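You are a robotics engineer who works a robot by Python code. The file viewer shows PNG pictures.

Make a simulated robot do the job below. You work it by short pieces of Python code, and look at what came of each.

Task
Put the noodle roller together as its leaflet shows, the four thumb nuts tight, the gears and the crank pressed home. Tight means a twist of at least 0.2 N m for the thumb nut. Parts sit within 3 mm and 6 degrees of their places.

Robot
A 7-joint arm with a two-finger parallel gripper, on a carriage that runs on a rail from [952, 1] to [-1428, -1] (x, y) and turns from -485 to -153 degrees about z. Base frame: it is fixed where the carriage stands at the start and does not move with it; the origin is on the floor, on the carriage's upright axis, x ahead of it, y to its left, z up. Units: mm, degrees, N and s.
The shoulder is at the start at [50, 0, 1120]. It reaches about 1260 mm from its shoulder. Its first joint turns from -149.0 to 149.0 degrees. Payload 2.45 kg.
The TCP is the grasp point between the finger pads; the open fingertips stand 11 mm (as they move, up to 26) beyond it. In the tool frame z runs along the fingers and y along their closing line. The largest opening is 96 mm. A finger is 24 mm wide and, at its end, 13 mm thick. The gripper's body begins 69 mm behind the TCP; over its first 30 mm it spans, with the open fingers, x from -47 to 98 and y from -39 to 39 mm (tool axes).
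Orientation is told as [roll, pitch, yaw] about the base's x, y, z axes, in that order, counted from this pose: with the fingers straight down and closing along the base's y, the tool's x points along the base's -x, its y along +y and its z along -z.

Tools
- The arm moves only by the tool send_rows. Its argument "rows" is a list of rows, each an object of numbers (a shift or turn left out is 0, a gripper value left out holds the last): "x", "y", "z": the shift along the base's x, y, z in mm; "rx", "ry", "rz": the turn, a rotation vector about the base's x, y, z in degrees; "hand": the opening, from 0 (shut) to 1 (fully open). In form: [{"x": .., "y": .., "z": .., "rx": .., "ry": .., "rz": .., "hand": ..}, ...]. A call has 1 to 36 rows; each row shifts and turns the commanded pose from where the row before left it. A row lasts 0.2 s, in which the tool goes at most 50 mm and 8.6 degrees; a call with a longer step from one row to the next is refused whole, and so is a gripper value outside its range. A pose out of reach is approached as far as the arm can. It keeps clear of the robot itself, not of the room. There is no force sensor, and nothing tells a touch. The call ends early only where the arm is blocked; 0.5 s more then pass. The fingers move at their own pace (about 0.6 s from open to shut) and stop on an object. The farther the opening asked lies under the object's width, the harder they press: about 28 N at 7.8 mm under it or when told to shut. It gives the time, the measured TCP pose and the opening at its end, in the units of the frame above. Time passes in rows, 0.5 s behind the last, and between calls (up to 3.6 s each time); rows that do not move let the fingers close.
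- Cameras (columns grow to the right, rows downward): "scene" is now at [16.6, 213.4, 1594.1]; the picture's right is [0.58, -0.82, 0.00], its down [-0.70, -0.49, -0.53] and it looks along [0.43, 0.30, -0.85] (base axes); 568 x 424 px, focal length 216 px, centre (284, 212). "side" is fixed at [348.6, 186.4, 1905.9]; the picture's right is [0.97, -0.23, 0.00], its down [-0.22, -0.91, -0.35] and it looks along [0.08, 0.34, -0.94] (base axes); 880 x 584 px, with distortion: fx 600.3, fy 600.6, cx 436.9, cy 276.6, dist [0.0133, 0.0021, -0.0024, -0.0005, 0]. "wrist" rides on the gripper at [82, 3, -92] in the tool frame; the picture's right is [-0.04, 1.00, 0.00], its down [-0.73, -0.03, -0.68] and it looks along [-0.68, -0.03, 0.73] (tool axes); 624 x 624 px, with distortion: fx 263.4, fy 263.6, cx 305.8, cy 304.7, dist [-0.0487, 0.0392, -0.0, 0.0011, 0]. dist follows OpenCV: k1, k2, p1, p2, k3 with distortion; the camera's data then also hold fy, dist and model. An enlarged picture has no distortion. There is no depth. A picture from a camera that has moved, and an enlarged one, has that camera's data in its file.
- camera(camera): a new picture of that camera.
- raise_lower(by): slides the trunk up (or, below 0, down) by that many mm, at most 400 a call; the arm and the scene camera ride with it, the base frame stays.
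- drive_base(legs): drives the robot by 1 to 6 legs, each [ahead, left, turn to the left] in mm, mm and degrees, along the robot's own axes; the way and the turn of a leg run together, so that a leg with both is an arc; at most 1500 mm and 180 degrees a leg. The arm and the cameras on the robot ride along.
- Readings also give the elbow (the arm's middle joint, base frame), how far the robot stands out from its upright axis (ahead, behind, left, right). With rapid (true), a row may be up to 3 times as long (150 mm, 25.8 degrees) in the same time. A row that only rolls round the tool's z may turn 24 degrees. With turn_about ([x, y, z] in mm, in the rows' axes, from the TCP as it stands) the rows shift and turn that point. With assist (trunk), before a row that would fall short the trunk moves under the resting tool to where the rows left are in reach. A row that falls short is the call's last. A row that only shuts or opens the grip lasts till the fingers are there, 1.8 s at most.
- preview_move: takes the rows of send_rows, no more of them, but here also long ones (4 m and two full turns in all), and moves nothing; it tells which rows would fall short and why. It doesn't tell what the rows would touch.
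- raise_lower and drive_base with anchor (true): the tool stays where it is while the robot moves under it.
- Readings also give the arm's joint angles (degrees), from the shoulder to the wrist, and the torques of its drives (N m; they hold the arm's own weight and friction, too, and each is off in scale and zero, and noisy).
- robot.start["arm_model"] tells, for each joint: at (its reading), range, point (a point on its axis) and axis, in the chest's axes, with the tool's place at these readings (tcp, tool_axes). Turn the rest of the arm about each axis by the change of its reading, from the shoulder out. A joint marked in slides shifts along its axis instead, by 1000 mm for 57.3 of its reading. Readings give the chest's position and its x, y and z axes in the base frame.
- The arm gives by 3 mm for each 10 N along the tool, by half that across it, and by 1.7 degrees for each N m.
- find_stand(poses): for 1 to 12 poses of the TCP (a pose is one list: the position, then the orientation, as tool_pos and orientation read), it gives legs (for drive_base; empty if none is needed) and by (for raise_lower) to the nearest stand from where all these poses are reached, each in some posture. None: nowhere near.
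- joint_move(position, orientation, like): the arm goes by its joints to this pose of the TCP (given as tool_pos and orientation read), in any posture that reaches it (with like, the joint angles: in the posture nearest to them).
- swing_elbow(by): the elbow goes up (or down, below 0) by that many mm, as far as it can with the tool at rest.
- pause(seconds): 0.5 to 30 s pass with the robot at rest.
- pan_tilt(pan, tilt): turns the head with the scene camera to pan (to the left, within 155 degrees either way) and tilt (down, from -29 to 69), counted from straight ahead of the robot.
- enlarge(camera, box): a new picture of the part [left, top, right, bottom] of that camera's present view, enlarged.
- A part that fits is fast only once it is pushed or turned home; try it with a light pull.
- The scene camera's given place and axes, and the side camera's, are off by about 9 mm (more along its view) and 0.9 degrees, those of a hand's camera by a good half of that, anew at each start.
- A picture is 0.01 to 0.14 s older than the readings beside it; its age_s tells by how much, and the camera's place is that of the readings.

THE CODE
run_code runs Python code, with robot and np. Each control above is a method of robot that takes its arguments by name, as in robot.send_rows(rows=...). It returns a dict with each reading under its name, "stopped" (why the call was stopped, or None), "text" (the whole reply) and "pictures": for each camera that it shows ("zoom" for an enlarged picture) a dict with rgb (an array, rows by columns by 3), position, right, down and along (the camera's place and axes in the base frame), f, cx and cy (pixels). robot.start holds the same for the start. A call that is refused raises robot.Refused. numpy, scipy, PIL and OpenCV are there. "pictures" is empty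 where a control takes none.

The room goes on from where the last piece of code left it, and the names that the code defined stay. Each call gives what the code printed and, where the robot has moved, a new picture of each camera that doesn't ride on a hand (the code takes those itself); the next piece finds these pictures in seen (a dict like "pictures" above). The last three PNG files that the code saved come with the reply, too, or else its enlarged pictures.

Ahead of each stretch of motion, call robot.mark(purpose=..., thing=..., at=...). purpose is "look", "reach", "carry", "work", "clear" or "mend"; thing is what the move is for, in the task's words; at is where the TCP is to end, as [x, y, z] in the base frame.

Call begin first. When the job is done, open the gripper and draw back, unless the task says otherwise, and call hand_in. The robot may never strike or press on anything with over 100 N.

Request:
begin()

```text
The code runs in /workdir/runs/start0.
time: 0.0
tool_pos: [747.4, 143.8, 1104.1]
orientation: [0.0, 0.1, 0.0]
gripper_width: 96.1
joint angles: [-11.7, 105.7, 6.6, 9.4, 0.0, -105.7, 11.7]
joint torques: [1.94, 25.83, 8.32, 7.69, -0.2, -0.03, -0.14]
elbow: [650.2, 125.6, 1296.4]
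trunk travel left (down, up): [-625.0, 85.0]
robot x, y, heading: [-1.1, 4.2, -0.0]
stands out: [1162.0, 1638.0, 330.0, 218.0]
chest position: [-1.0, 0.6, 1119.5]
chest axes: [[1.0, 0.0, 0.0], [0.0, 1.0, 0.0], [0.0, 0.0, 1.0]]
head pan, tilt: [35.1, 58.3]
at 0 s; pictures: scene, side
```

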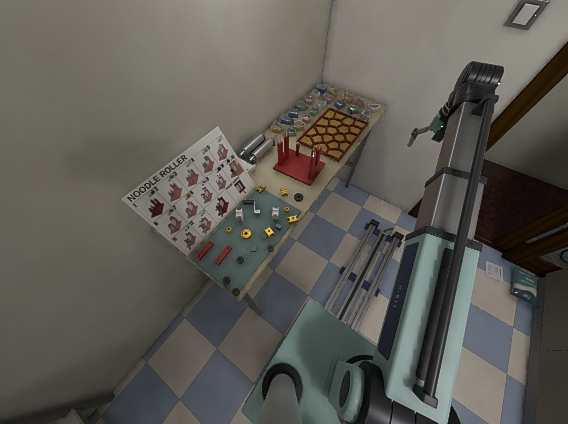

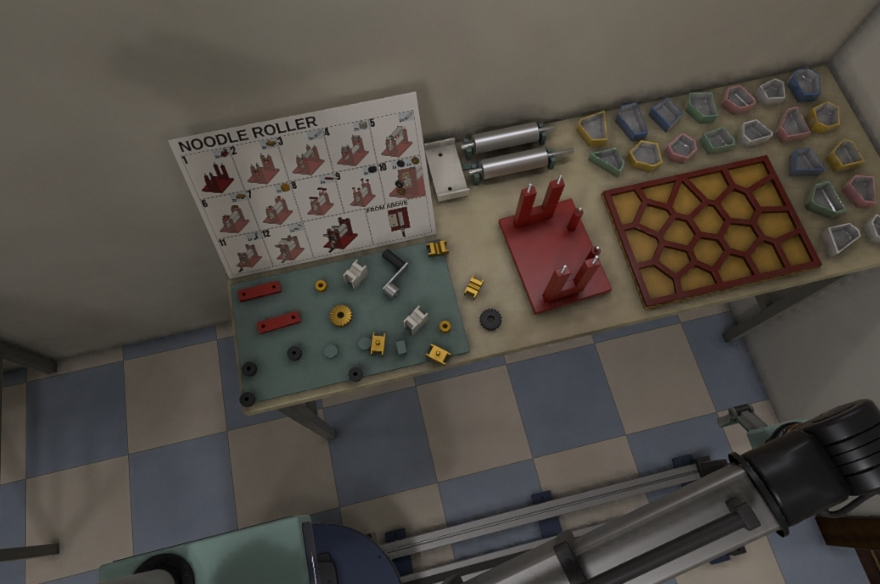

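```python
import numpy as np, cv2
from PIL import Image
print(robot.start.keys())
print(robot.start['text'])
print(robot.start['arm_model'])
def save(p,name):
    Image.fromarray(np.asarray(p['rgb']).astype(np.uint8)).save(name)
r=robot.enlarge(camera='side',box=[160,85,450,285])
print(r['text']); p=r['pictures']['zoom']; print({k:v for k,v in p.items() if k!='rgb'}, p['rgb'].shape)
save(p,'leaf.png')
r=robot.enlarge(camera='side',box=[220,230,520,420]); save(r['pictures']['zoom'],'parts.png')
r=robot.enlarge(camera='side',box=[420,100,640,330]); save(r['pictures']['zoom'],'base.png')
```

```text
dict_keys(['stopped', 'text', 'time', 'tool_pos', 'orientation', 'gripper_width', 'joint angles', 'joint torques', 'elbow', 'trunk travel left (down, up)', 'robot x, y, heading', 'stands out', 'chest position', 'chest axes', 'head pan, tilt', 'pictures', 'arm_model'])
time: 0.0
tool_pos: [747.4, 143.8, 1104.1]
orientation: [0.0, 0.1, 0.0]
gripper_width: 96.1
joint angles: [-11.7, 105.7, 6.6, 9.4, 0.0, -105.7, 11.7]
joint torques: [1.94, 25.83, 8.32, 7.69, -0.2, -0.03, -0.14]
elbow: [650.2, 125.6, 1296.4]
trunk travel left (down, up): [-625.0, 85.0]
robot x, y, heading: [-1.1, 4.2, -0.0]
stands out: [1162.0, 1638.0, 330.0, 218.0]
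chest position: [-1.0, 0.6, 1119.5]
chest axes: [[1.0, 0.0, 0.0], [0.0, 1.0, 0.0], [0.0, 0.0, 1.0]]
head pan, tilt: [35.1, 58.3]
{'at': [-11.7, 105.7, 6.64, 9.38, 0.0, -105.7, 11.7], 'range': [[-147.0, 147.0], [38.0, 138.0], [0.0, 17.0], [0.0, 17.0], [-164.0, 164.0], [-115.0, 115.0], [-172.0, 172.0]], 'point': [[50.0, 0.0, -130.0], [50.0, 0.0, 0.0], [479.7, 89.0, 123.4], [652.9, 124.9, 173.1], [652.9, 124.9, 173.1], [747.2, 144.4, 200.2], [747.2, 144.4, 135.2]], 'axis': [[0.0, 0.0, -1.0], [0.2028, -0.9792, 0.0], [0.9427, 0.1952, 0.2707], [0.9427, 0.1952, 0.2707], [0.9427, 0.1952, 0.2707], [0.2028, -0.9792, 0.0], [0.0001, 0.0, -1.0]], 'slides': [False, False, True, True, False, False, False], 'tcp': [747.2, 144.4, -16.4], 'tool_axes': [[-1.0, 0.0, -0.0001], [0.0, 1.0, 0.0], [0.0001, 0.0, -1.0]]}
2.91 times; it has an f, cx and cy of its own
{'position': array([ 348.6,  186.4, 1905.9]), 'right': array([ 0.9732, -0.23  ,  0.    ]), 'down': array([-0.2153, -0.9109, -0.352 ]), 'along': array([ 0.081 ,  0.3426, -0.936 ]), 'f': 1746.2, 'cx': 822.1, 'cy': 555.1, 'age_s': 0.09} (580, 880, 3)
at 0 s; pictures: leaf.png, parts.png, base.png
```

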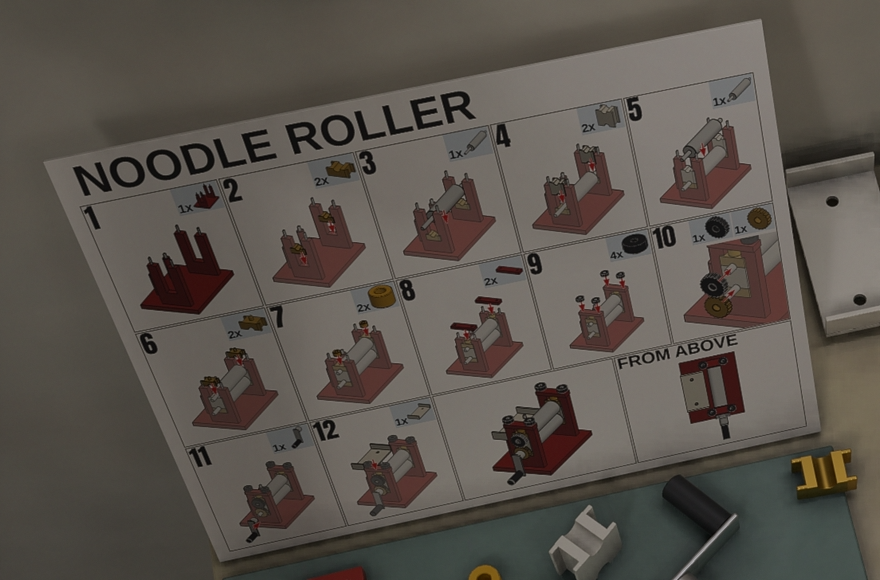

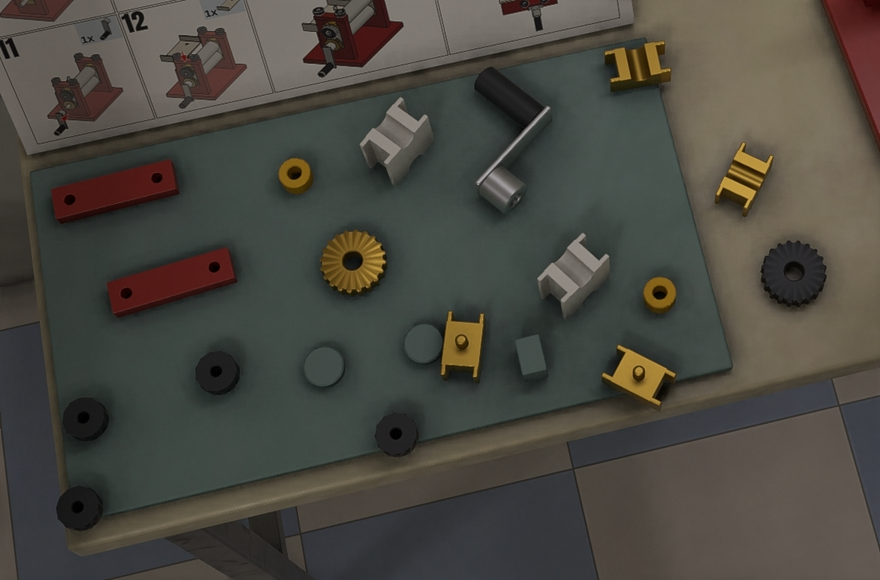

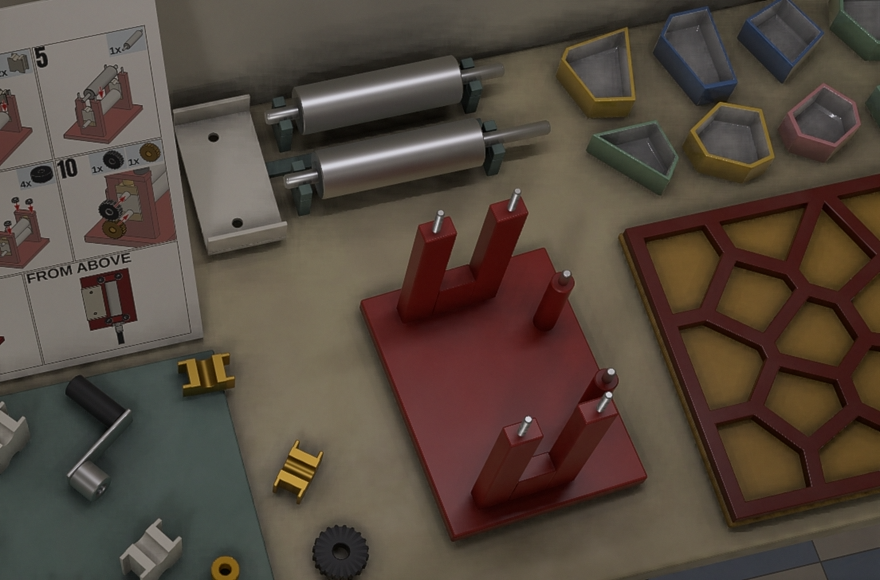

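```python
def zoom(cam,box,name=None,gain=1.0):
    r=robot.enlarge(camera=cam,box=box); p=r['pictures']['zoom']
    if name:
        im=np.clip(np.asarray(p['rgb']).astype(float)*gain,0,255).astype(np.uint8)
        Image.fromarray(im).save(name)
    return p
zoom('side',[180,130,300,210],'a.png',1.7)
zoom('side',[270,110,390,190],'b.png',1.7)
zoom('side',[330,100,450,180],'c.png',1.7)
```

```text
at 0 s; pictures: a.png, b.png, c.png
```

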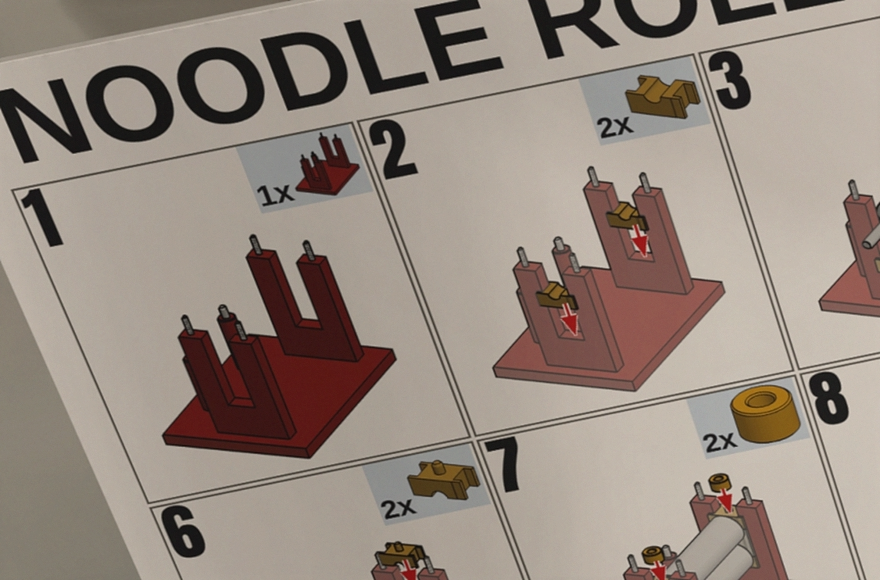

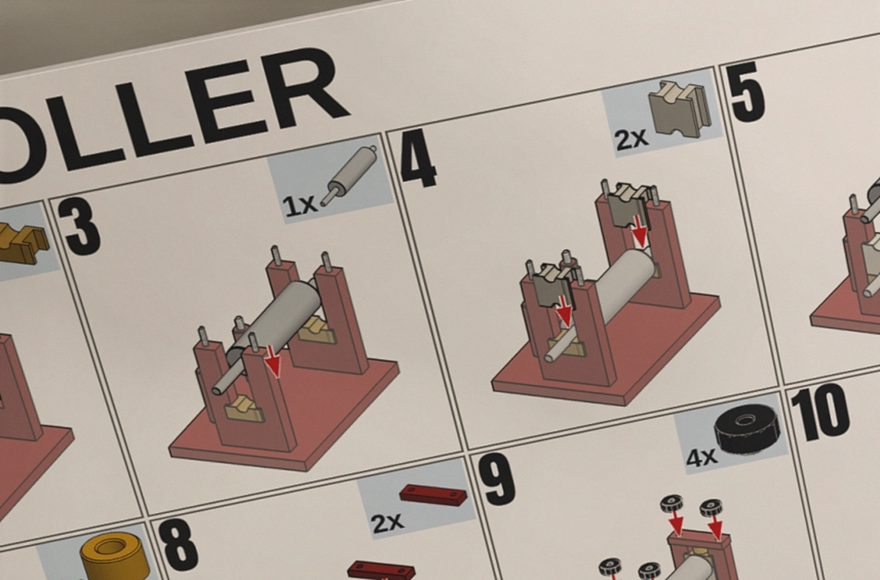

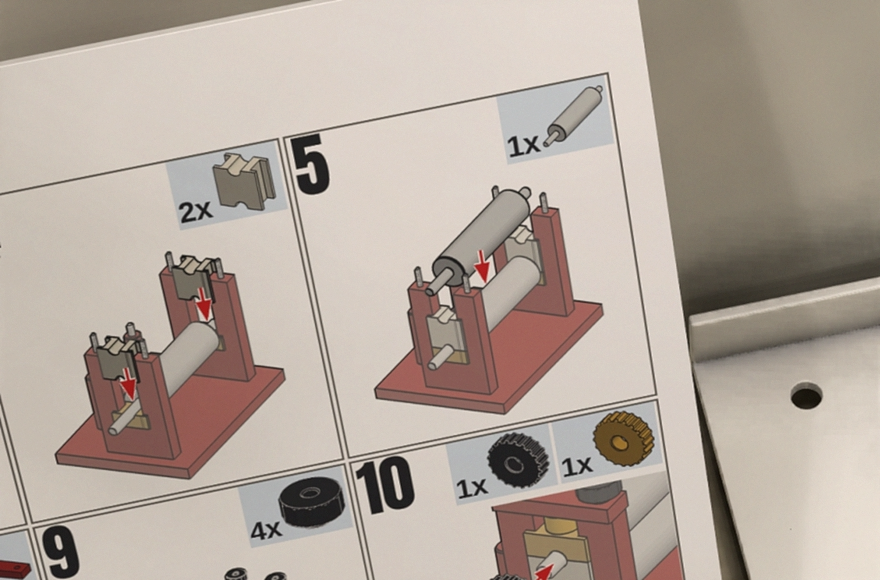

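```python
zoom('side',[195,185,315,275],'a.png',1.7)
zoom('side',[290,150,410,230],'b.png',1.7)
zoom('side',[310,190,440,265],'c.png',1.7)
```

```text
at 0 s; pictures: a.png, b.png, c.png
```

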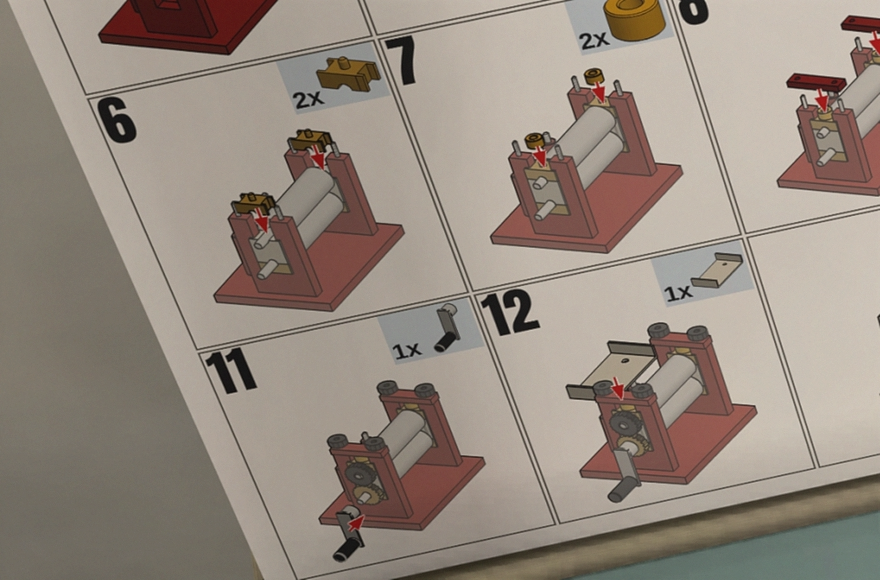

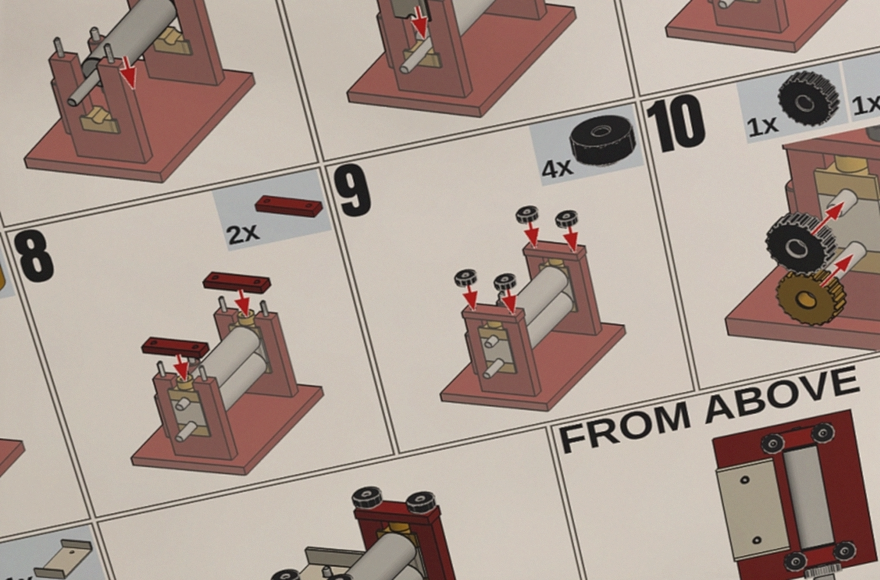

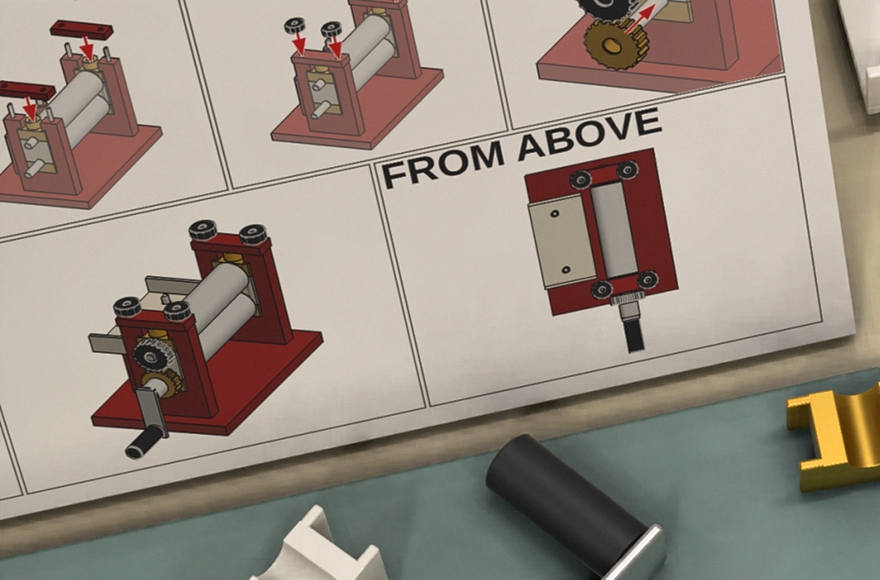

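```python
zoom('side',[225,320,371,417],'a.png',1.7)
zoom('side',[330,300,476,397],'b.png',1.7)
zoom('side',[330,230,476,327],'c.png',1.7)
```

```text
at 0 s; pictures: a.png, b.png, c.png
```

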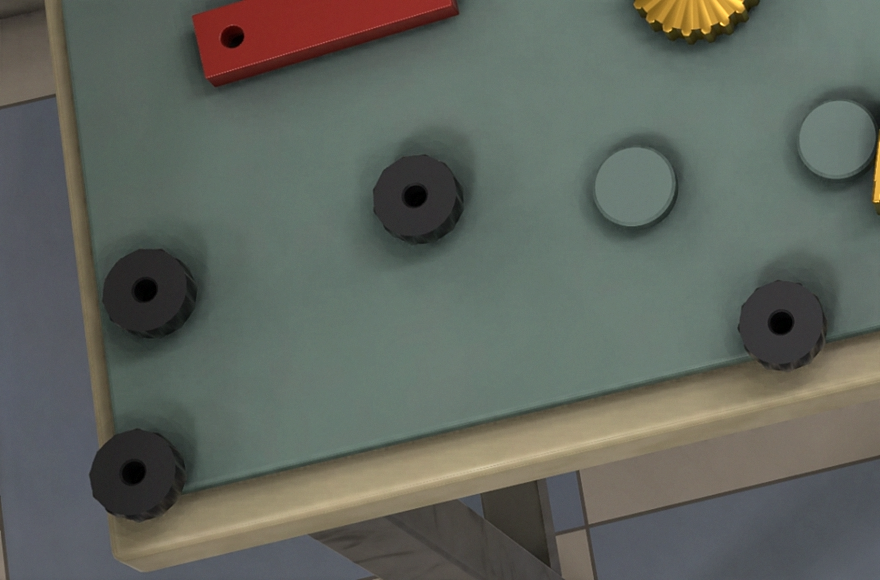

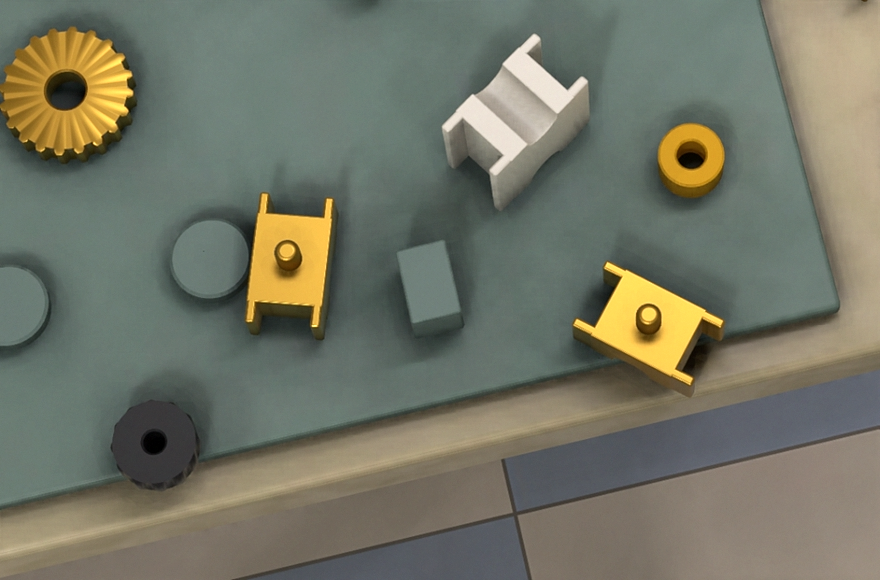

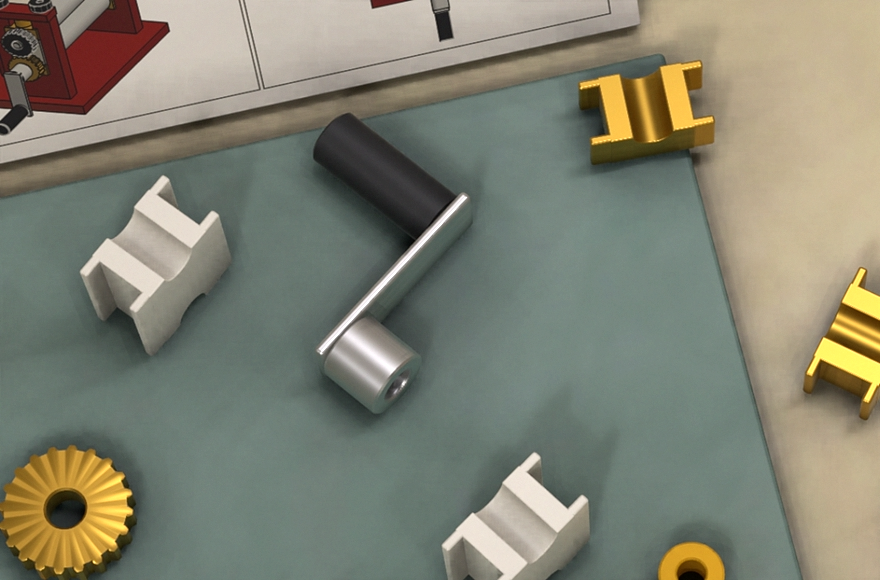

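```python
zoom('scene',[190,205,290,300],'a.png',1.7)
zoom('scene',[230,125,335,215],'b.png',1.7)
r=robot.camera(camera='wrist'); p=r['pictures']['wrist']; save(p,'c.png'); print({k:v for k,v in p.items() if k!='rgb'})
for k,p in robot.start['pictures'].items(): print(k,{k:v for k,v in p.items() if k!='rgb'})
```

```text
{'position': array([ 665.4,  148. , 1196.2]), 'right': array([ 0.0407,  0.9992, -0.001 ]), 'down': array([ 0.7334, -0.0292,  0.6791]), 'along': array([ 0.6785, -0.0285, -0.734 ]), 'f': 263.4, 'cx': 305.8, 'cy': 304.7, 'fy': 263.6, 'dist': array([-0.0487,  0.0392, -0.    ,  0.0011,  0.    ]), 'model': 'radial', 'age_s': 0.027}
scene {'position': array([  16.6,  213.4, 1594.1]), 'right': array([ 0.5753, -0.8179,  0.    ]), 'down': array([-0.6957, -0.4894, -0.5258]), 'along': array([ 0.43  ,  0.3025, -0.8506]), 'f': 216.3, 'cx': 284.0, 'cy': 212.0, 'age_s': 0.022}
wrist {'position': array([ 665.4,  148. , 1196.2]), 'right': array([ 0.0407,  0.9992, -0.001 ]), 'down': array([ 0.7334, -0.0292,  0.6791]), 'along': array([ 0.6785, -0.0285, -0.734 ]), 'f': 263.4, 'cx': 305.8, 'cy': 304.7, 'fy': 263.6, 'dist': array([-0.0487,  0.0392, -0.    ,  0.0011,  0.    ]), 'model': 'radial', 'age_s': 0.027}
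side {'position': array([ 348.6,  186.4, 1905.9]), 'right': array([ 0.9732, -0.23  ,  0.    ]), 'down': array([-0.2153, -0.9109, -0.352 ]), 'along': array([ 0.081 ,  0.3426, -0.936 ]), 'f': 600.3, 'cx': 436.9, 'cy': 276.6, 'fy': 600.6, 'dist': array([ 0.0133,  0.0021, -0.0024, -0.0005,  0.    ]), 'model': 'radial', 'age_s': 0.09}
at 0 s; pictures: a.png, b.png, c.png
```

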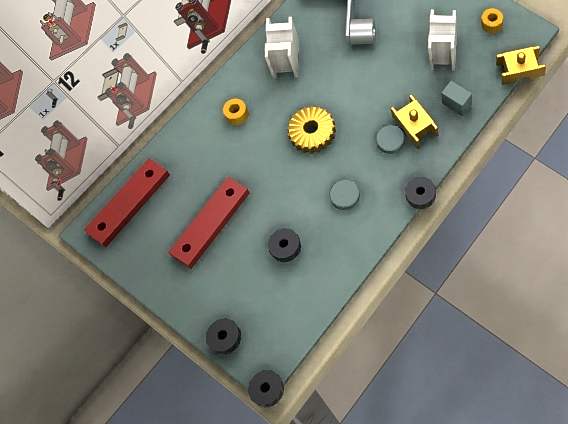

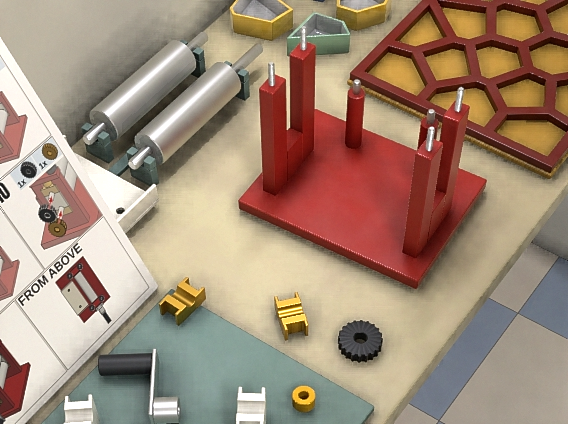

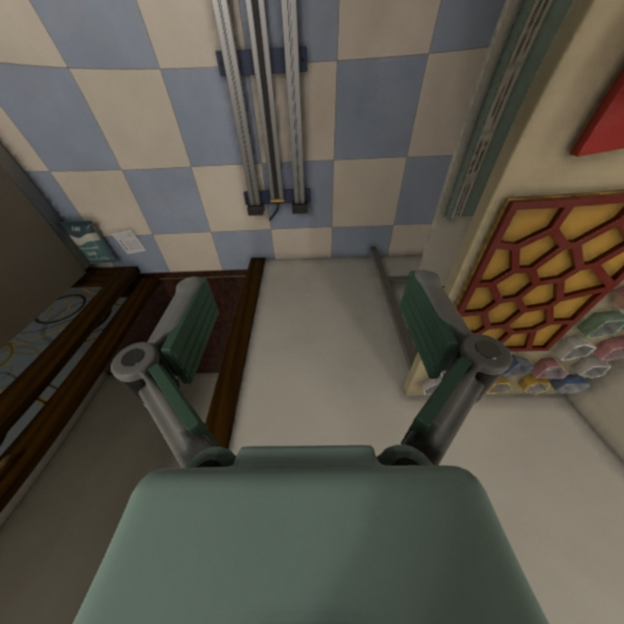

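```python
from scipy.spatial.transform import Rotation as Rot
from scipy.optimize import least_squares
import pickle, time
def camR(p):
    R=np.array([p['right'],p['down'],p['along']],float).T
    u,s,vt=np.linalg.svd(R); return u@vt
def norm_xy(p,uv):
    uv=np.atleast_2d(np.array(uv,float))
    fy=p.get('fy',p['f'])
    K=np.array([[p['f'],0,p['cx']],[0,fy,p['cy']],[0,0,1.]])
    d=np.array(p.get('dist',np.zeros(5)),float)
    return cv2.undistortPointsIter(uv.reshape(-1,1,2),K,d,None,None,(cv2.TERM_CRITERIA_COUNT|cv2.TERM_CRITERIA_EPS,50,1e-9)).reshape(-1,2)
def ray(p,uv):
    n=norm_xy(p,uv)[0]; d=camR(p)@np.array([n[0],n[1],1]); return np.array(p['position'],float),d/np.linalg.norm(d)
def onz(p,uv,z):
    o,d=ray(p,uv); return o+d*(z-o[2])/d[2]
def proj(p,X):
    X=np.atleast_2d(np.array(X,float)); Y=(X-p['position'])@camR(p)
    fy=p.get('fy',p['f']); x=Y[:,0]/Y[:,2]; y=Y[:,1]/Y[:,2]
    if 'dist' in p:
        k1,k2,p1,p2,k3=p['dist']; r2=x*x+y*y; s=1+k1*r2+k2*r2**2+k3*r2**3
        x,y=x*s+2*p1*x*y+p2*(r2+2*x*x), y*s+p1*(r2+2*y*y)+2*p2*x*y
    return np.stack([p['f']*x+p['cx'],fy*y+p['cy']],1)
def tri(obs):
    A=np.zeros((3,3));b=np.zeros(3);rs=[ray(p,uv) for p,uv in obs]
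    for o,d in rs:
        M=np.eye(3)-np.outer(d,d);A+=M;b+=M@o
    X=np.linalg.solve(A,b)
    return X,[round(float(np.linalg.norm(np.cross(X-o,d))),2) for o,d in rs]
def show(p,name,gain=1.5,scale=1,grid=0,crop=None):
    im=np.clip(np.asarray(p['rgb']).astype(float)*gain,0,255).astype(np.uint8)
    if scale!=1: im=cv2.resize(im,None,fx=scale,fy=scale,interpolation=cv2.INTER_CUBIC)
    Image.fromarray(im).save(name)
Z={}
Z['s_base1']=zoom('side',[490,165,636,262],'a.png',1.7)
Z['s_base2']=zoom('side',[490,230,636,327],'b.png',1.7)
Z['c_base']=zoom('scene',[255,120,350,191]); show(Z['c_base'],'c.png',1.6,2)
for k in Z: print(k,Z[k]['f'],Z[k]['cx'],Z[k]['cy'],Z[k]['rgb'].shape)
```

```text
s_base1 3593.1 -314.2 666.4 (580, 880, 3)
s_base2 3590.0 -313.7 278.2 (580, 880, 3)
c_base 1291.9 173.5 549.4 (424, 568, 3)
at 0 s; pictures: a.png, b.png, c.png
```

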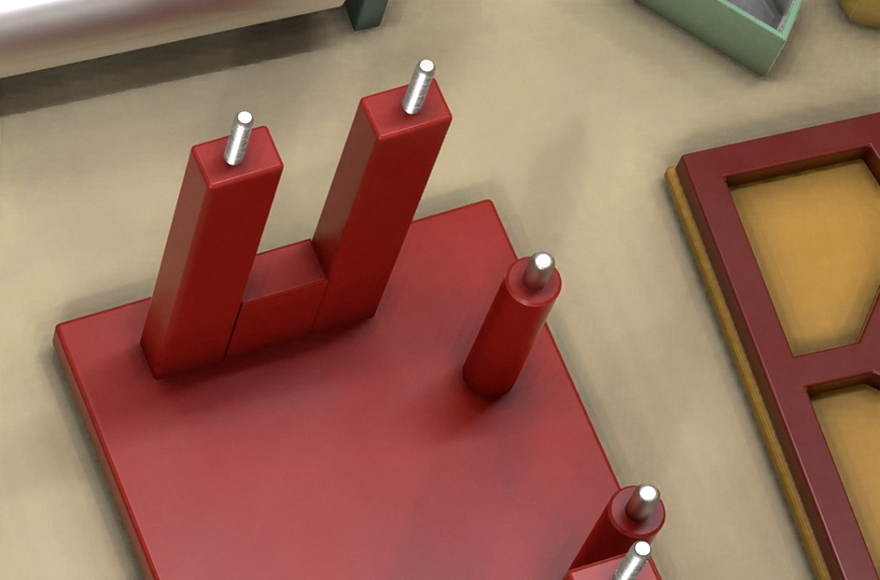

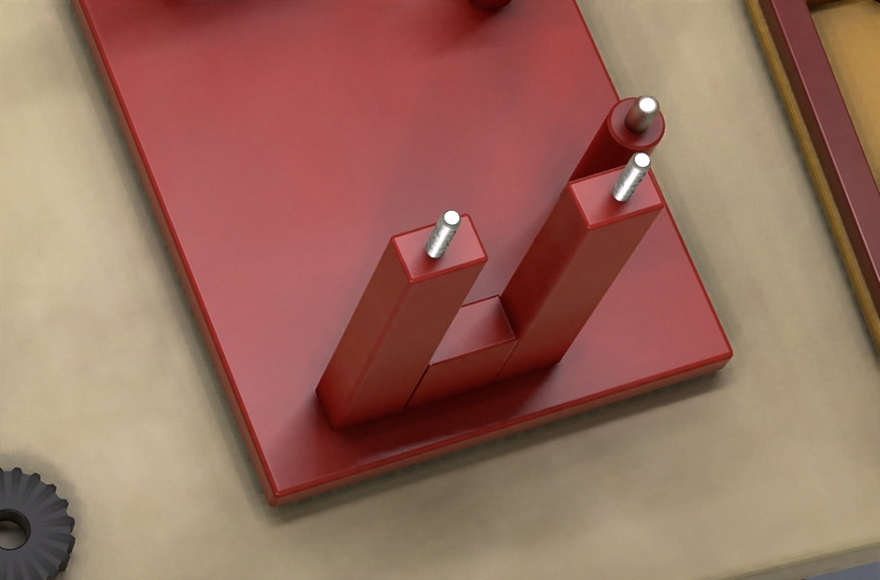

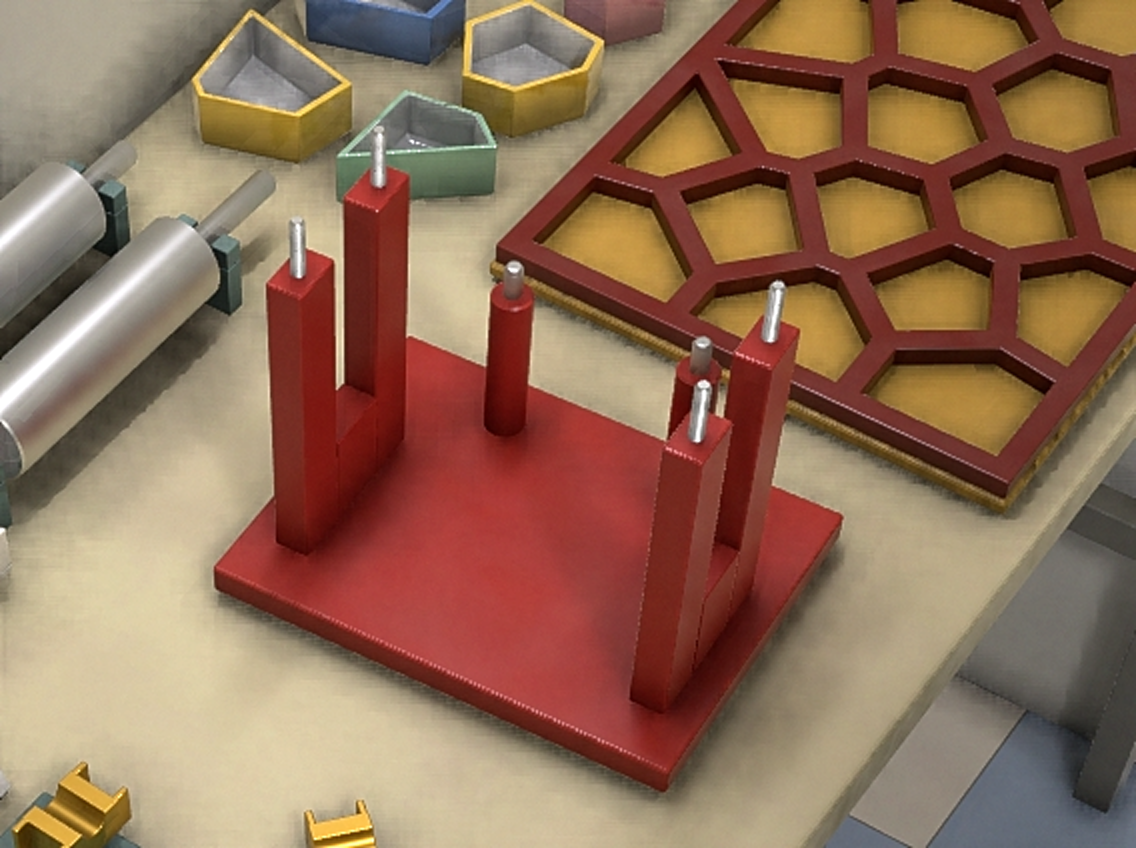

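```python
def h(u,v,s=2): return ((u+0.5)/s-0.5,(v+0.5)/s-0.5)
P={'studFL':[(Z['s_base1'],(245,118)),(Z['c_base'],h(297,221))],
'studFR':[(Z['s_base1'],(427,66)),(Z['c_base'],h(379,130))],
'studNL':[(Z['s_base2'],(451,217)),(Z['c_base'],h(703,385))],
'studNR':[(Z['s_base2'],(642,160)),(Z['c_base'],h(778,286))],
'pinF':[(Z['s_base1'],(543,260)),(Z['c_base'],h(514,267))],
'pinN':[(Z['s_base2'],(648,104)),(Z['c_base'],h(702,342))],
'cFL':[(Z['s_base1'],(56,326)),(Z['c_base'],h(215,571))],
'cFR':[(Z['s_base1'],(491,200)),(Z['c_base'],h(410,337))],
'cNL':[(Z['s_base2'],(274,495)),(Z['c_base'],h(668,772))],
'cNR':[(Z['s_base2'],(733,352)),(Z['c_base'],h(842,516))],
}
for k,o in P.items():
    X,e=tri(o); print(k,X.round(1),e)
```

```text
studFL [631.5 665.5 963.4] [2.65, 2.65]
studFR [689.3 669.4 964.2] [2.59, 2.59]
studNL [644.5 502.2 962.7] [2.23, 2.23]
studNR [702.5 506.1 963. ] [2.11, 2.11]
pinF [731.  631.9 889.8] [2.4, 2.4]
pinN [738.1 548.7 889. ] [2.37, 2.37]
cFL [594.6 684.  802.9] [2.39, 2.39]
cFR [752.4 694.8 805.7] [2.48, 2.48]
cNL [609.8 475.9 805.2] [2.09, 2.09]
cNR [769.6 488.5 803.5] [1.88, 1.88]
at 0 s; pictures: none, as the robot has not moved
```

```python
Z['s_r']=zoom('side',[415,230,561,327],'a.png',1.7)
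Z['s_roll']=zoom('side',[420,112,580,217],'b.png',1.7)
Z['c_r']=zoom('scene',[225,165,320,236]); show(Z['c_r'],'c.png',1.6,2)
```

```text
at 0 s; pictures: a.png, b.png, c.png
```

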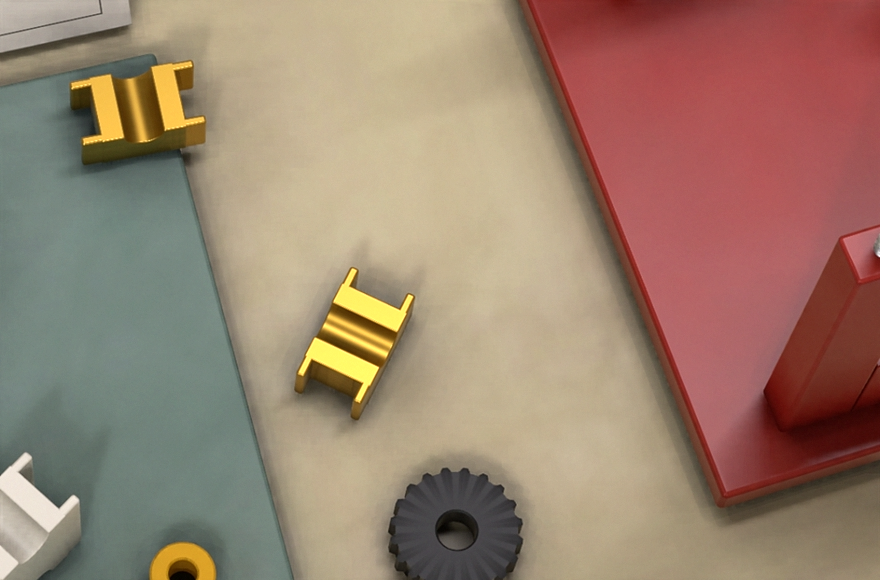

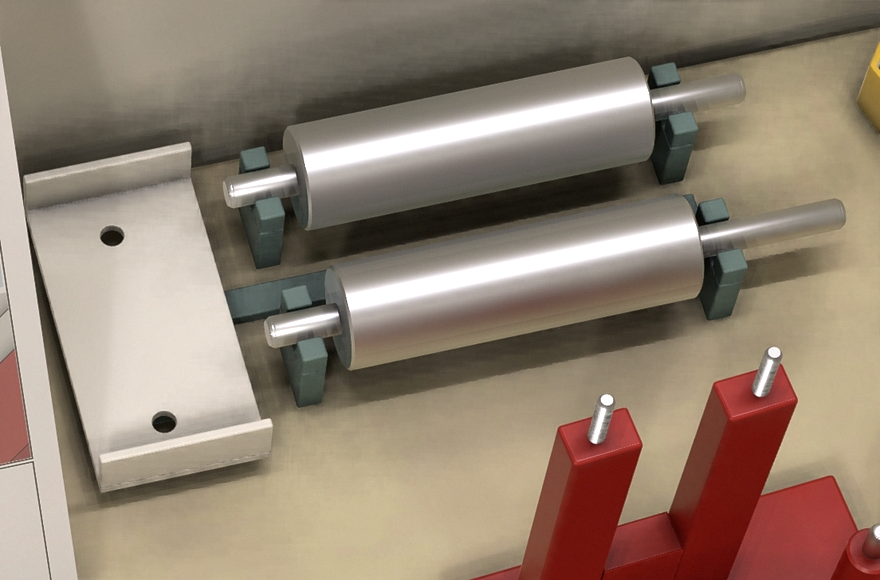

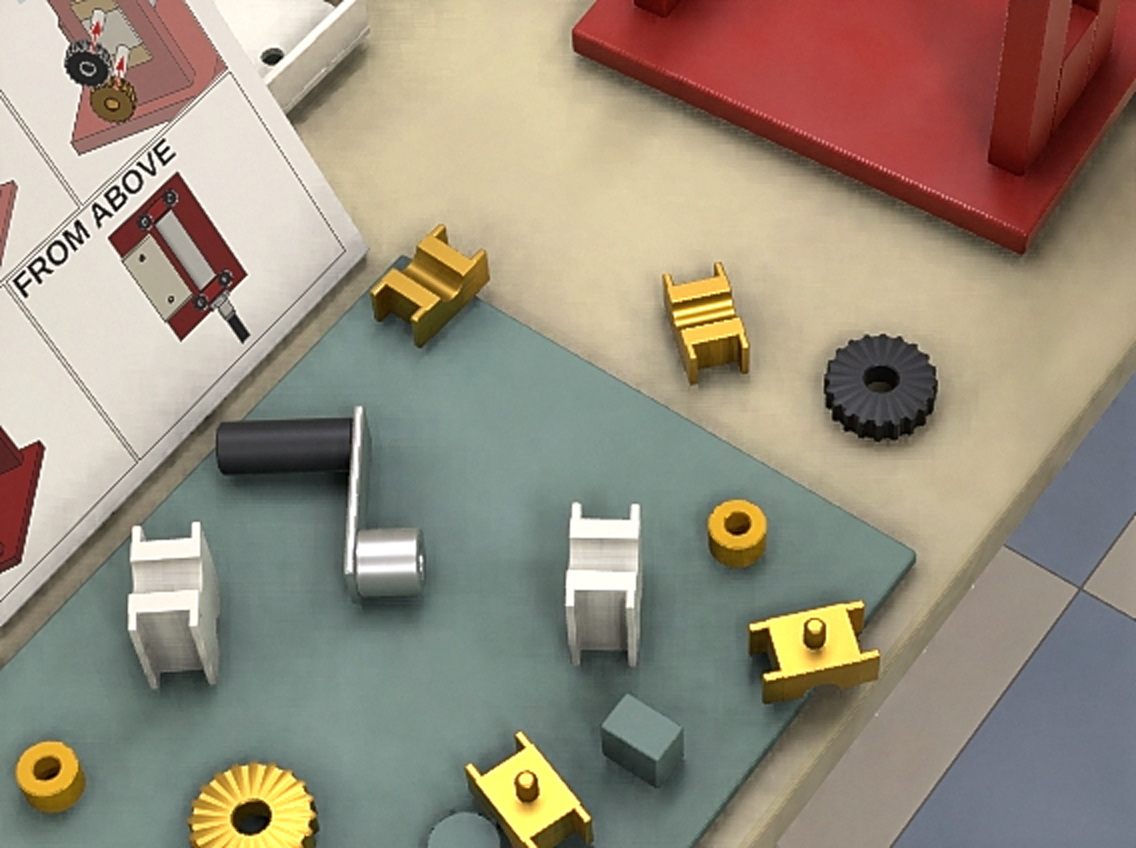

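```python
S0=robot.start['pictures']['side']
Z['s_a']=zoom('side',[225,320,371,417]); Z['s_b']=zoom('side',[330,300,476,397]); Z['s_c']=zoom('side',[330,230,476,327])
Z['s_d']=zoom('side',[225,255,371,352],'a.png',1.7)
Z['c_l']=zoom('scene',[190,205,290,300])
Z['c_t']=zoom('scene',[220,120,315,191]); show(Z['c_t'],'c.png',1.6,2)
P2={'gearK':[(Z['s_r'],(456,527)),(Z['c_r'],h(881,379))],
'ring1':[(Z['s_b'],(691,153)),(Z['c_r'],h(738,522))],
'peg1':[(Z['s_b'],(648,313)),(Z['c_r'],h(815,627))],
'peg2':[(Z['s_b'],(287,251)),(Z['c_r'],h(526,779))],
'gearB':[(Z['s_b'],(66,90)),(Z['c_r'],h(252,817))],
'nut1':[(Z['s_a'],(781,322)),(Z['c_l'],(421,190))],
'nut2':[(Z['s_a'],(414,196)),(Z['c_l'],(284,243))],
'nut3':[(Z['s_a'],(145,290)),(Z['c_l'],(222,334))],
'nut4':[(Z['s_a'],(133,472)),(Z['c_l'],(264,386))],
'barh':[(Z['s_a'],(232,37)),(Z['c_l'],(186,248))],
'cyl1':[(Z['s_a'],(635,187)),(Z['c_l'],(344,193))],
'lb1':[(Z['s_r'],(352,269)),(Z['c_r'],h(668,274))],
'lb2':[(Z['s_r'],(191,61)),(Z['c_r'],h(441,226))],
'matc':[(Z['s_b'],(838,308)),(Z['c_r'],h(916,556))],
}
for k,o in P2.items():
    X,e=tri(o); print(k,X.round(1),e)
for n,uv in [('lb1',(355,337)),('lb2',(138,105))]: print(n,onz(Z['s_r'],uv,808))
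for n,uv in [('r1a',(268,331)),('r1b',(843,213)),('r2a',(227,192)),('r2b',(743,88))]: print(n,onz(Z['s_roll'],uv,822))
for n,uv in [('h1',(112,236)),('h2',(164,421)),('wall',(800,45))]: print(n,onz(Z['s_roll'],uv,795))
```

```text
gearK [525.7 488.  795.1] [2.06, 2.06]
ring1 [435.5 491.2 806.4] [2.54, 2.54]
peg1 [409.8 441.2 816.6] [2.23, 2.23]
peg2 [304.7 486.7 817.4] [2.92, 2.92]
gearB [245.3 559.  802.9] [3.01, 3.01]
nut1 [252.5 439.8 805.9] [2.63, 2.63]
nut2 [147.9 505.3 806.3] [2.87, 2.87]
nut3 [ 62.2 495.4 806.3] [3.32, 3.32]
nut4 [ 51.6 441.  805. ] [3.61, 3.61]
barh [ 97.9 571.5 801.8] [3.23, 3.23]
cyl1 [214.4 495.5 796.4] [3.37, 3.37]
lb1 [513.7 578.4 805.4] [2.35, 2.35]
lb2 [479.1 661.2 810.5] [2.74, 2.74]
matc [470.5 435.8 788.2] [2.53, 2.53]
lb1 [508.76131349 551.96113637 808.        ]
lb2 [459.11370675 647.86164752 808.        ]
r1a [559.1837611  791.80414042 822.        ]
r1b [784.73578941 791.20790744 822.        ]
r2a [559.00478651 854.10038334 822.        ]
r2b [764.37758113 853.56035183 822.        ]
h1 [515.89460133 861.72689374 795.        ]
h2 [516.26338987 778.09543854 795.        ]
wall [802.81163294 884.26057763 795.        ]
at 0 s; pictures: a.png, c.png
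```

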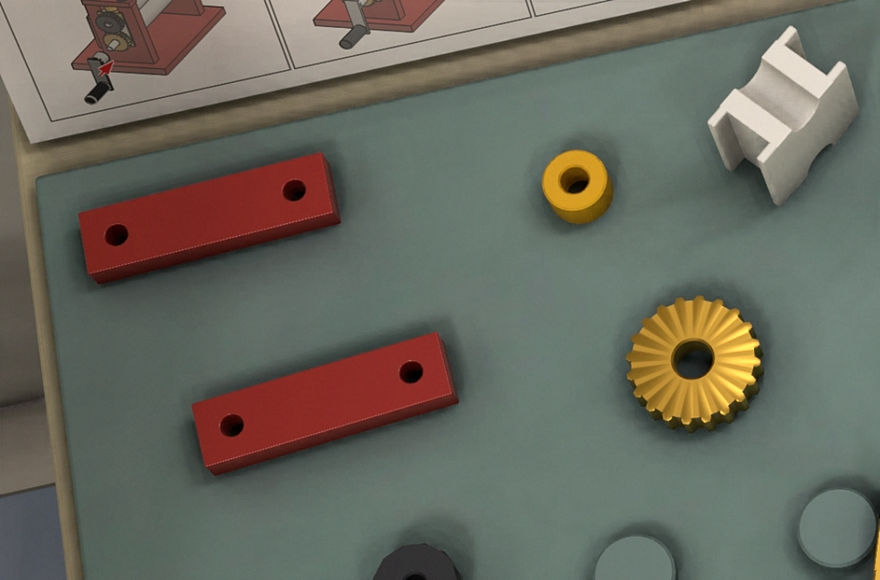

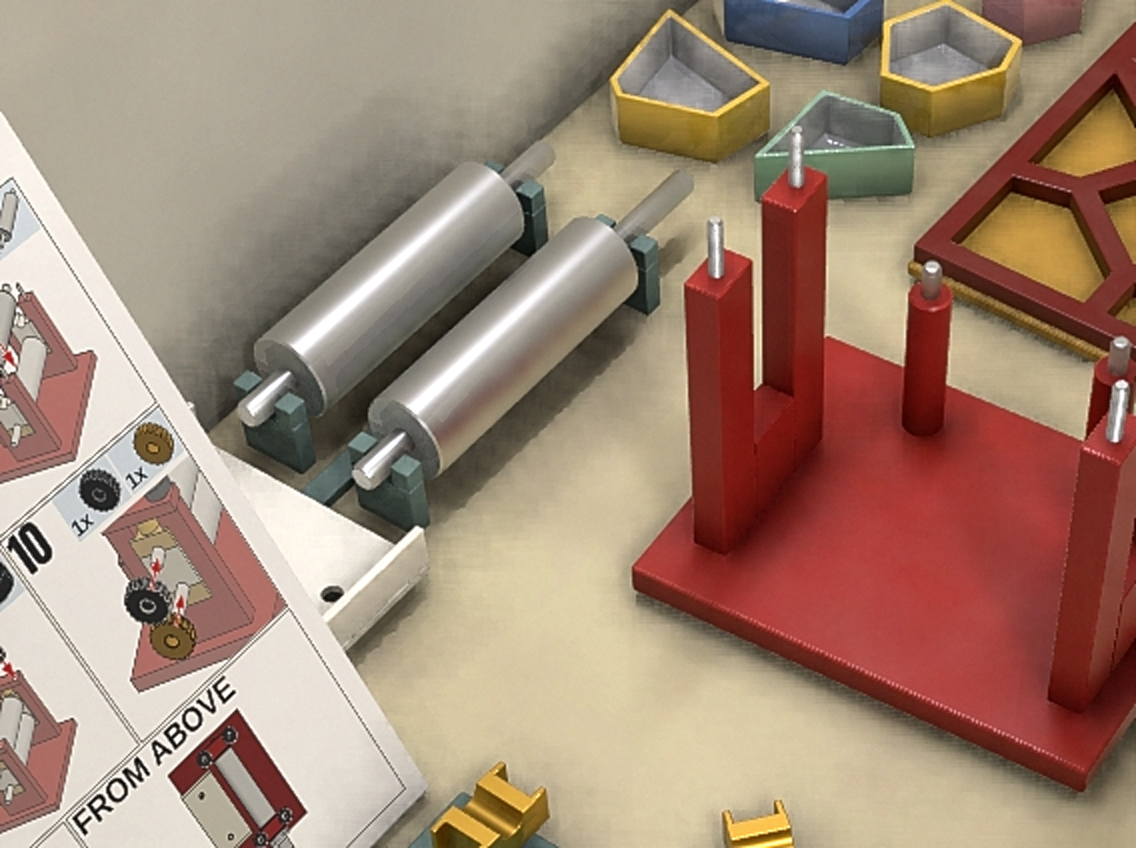

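```python
Z['s_g']=zoom('side',[700,380,846,477],'a.png',1.9)
Z['c_g']=zoom('scene',[395,70,500,170]); show(Z['c_g'],'b.png',1.6,2)
Z['w_f']=zoom('wrist',[100,100,520,520]); show(Z['w_f'],'c.png',1.6,1.5)
print(proj(S0,[747.4,143.8,1104.1]))
print(Z['w_f']['rgb'].shape,Z['w_f']['f'])
```

```text
[[748.69615971 460.53734782]]
(624, 624, 3) 385.5
at 0 s; pictures: a.png, b.png, c.png
```

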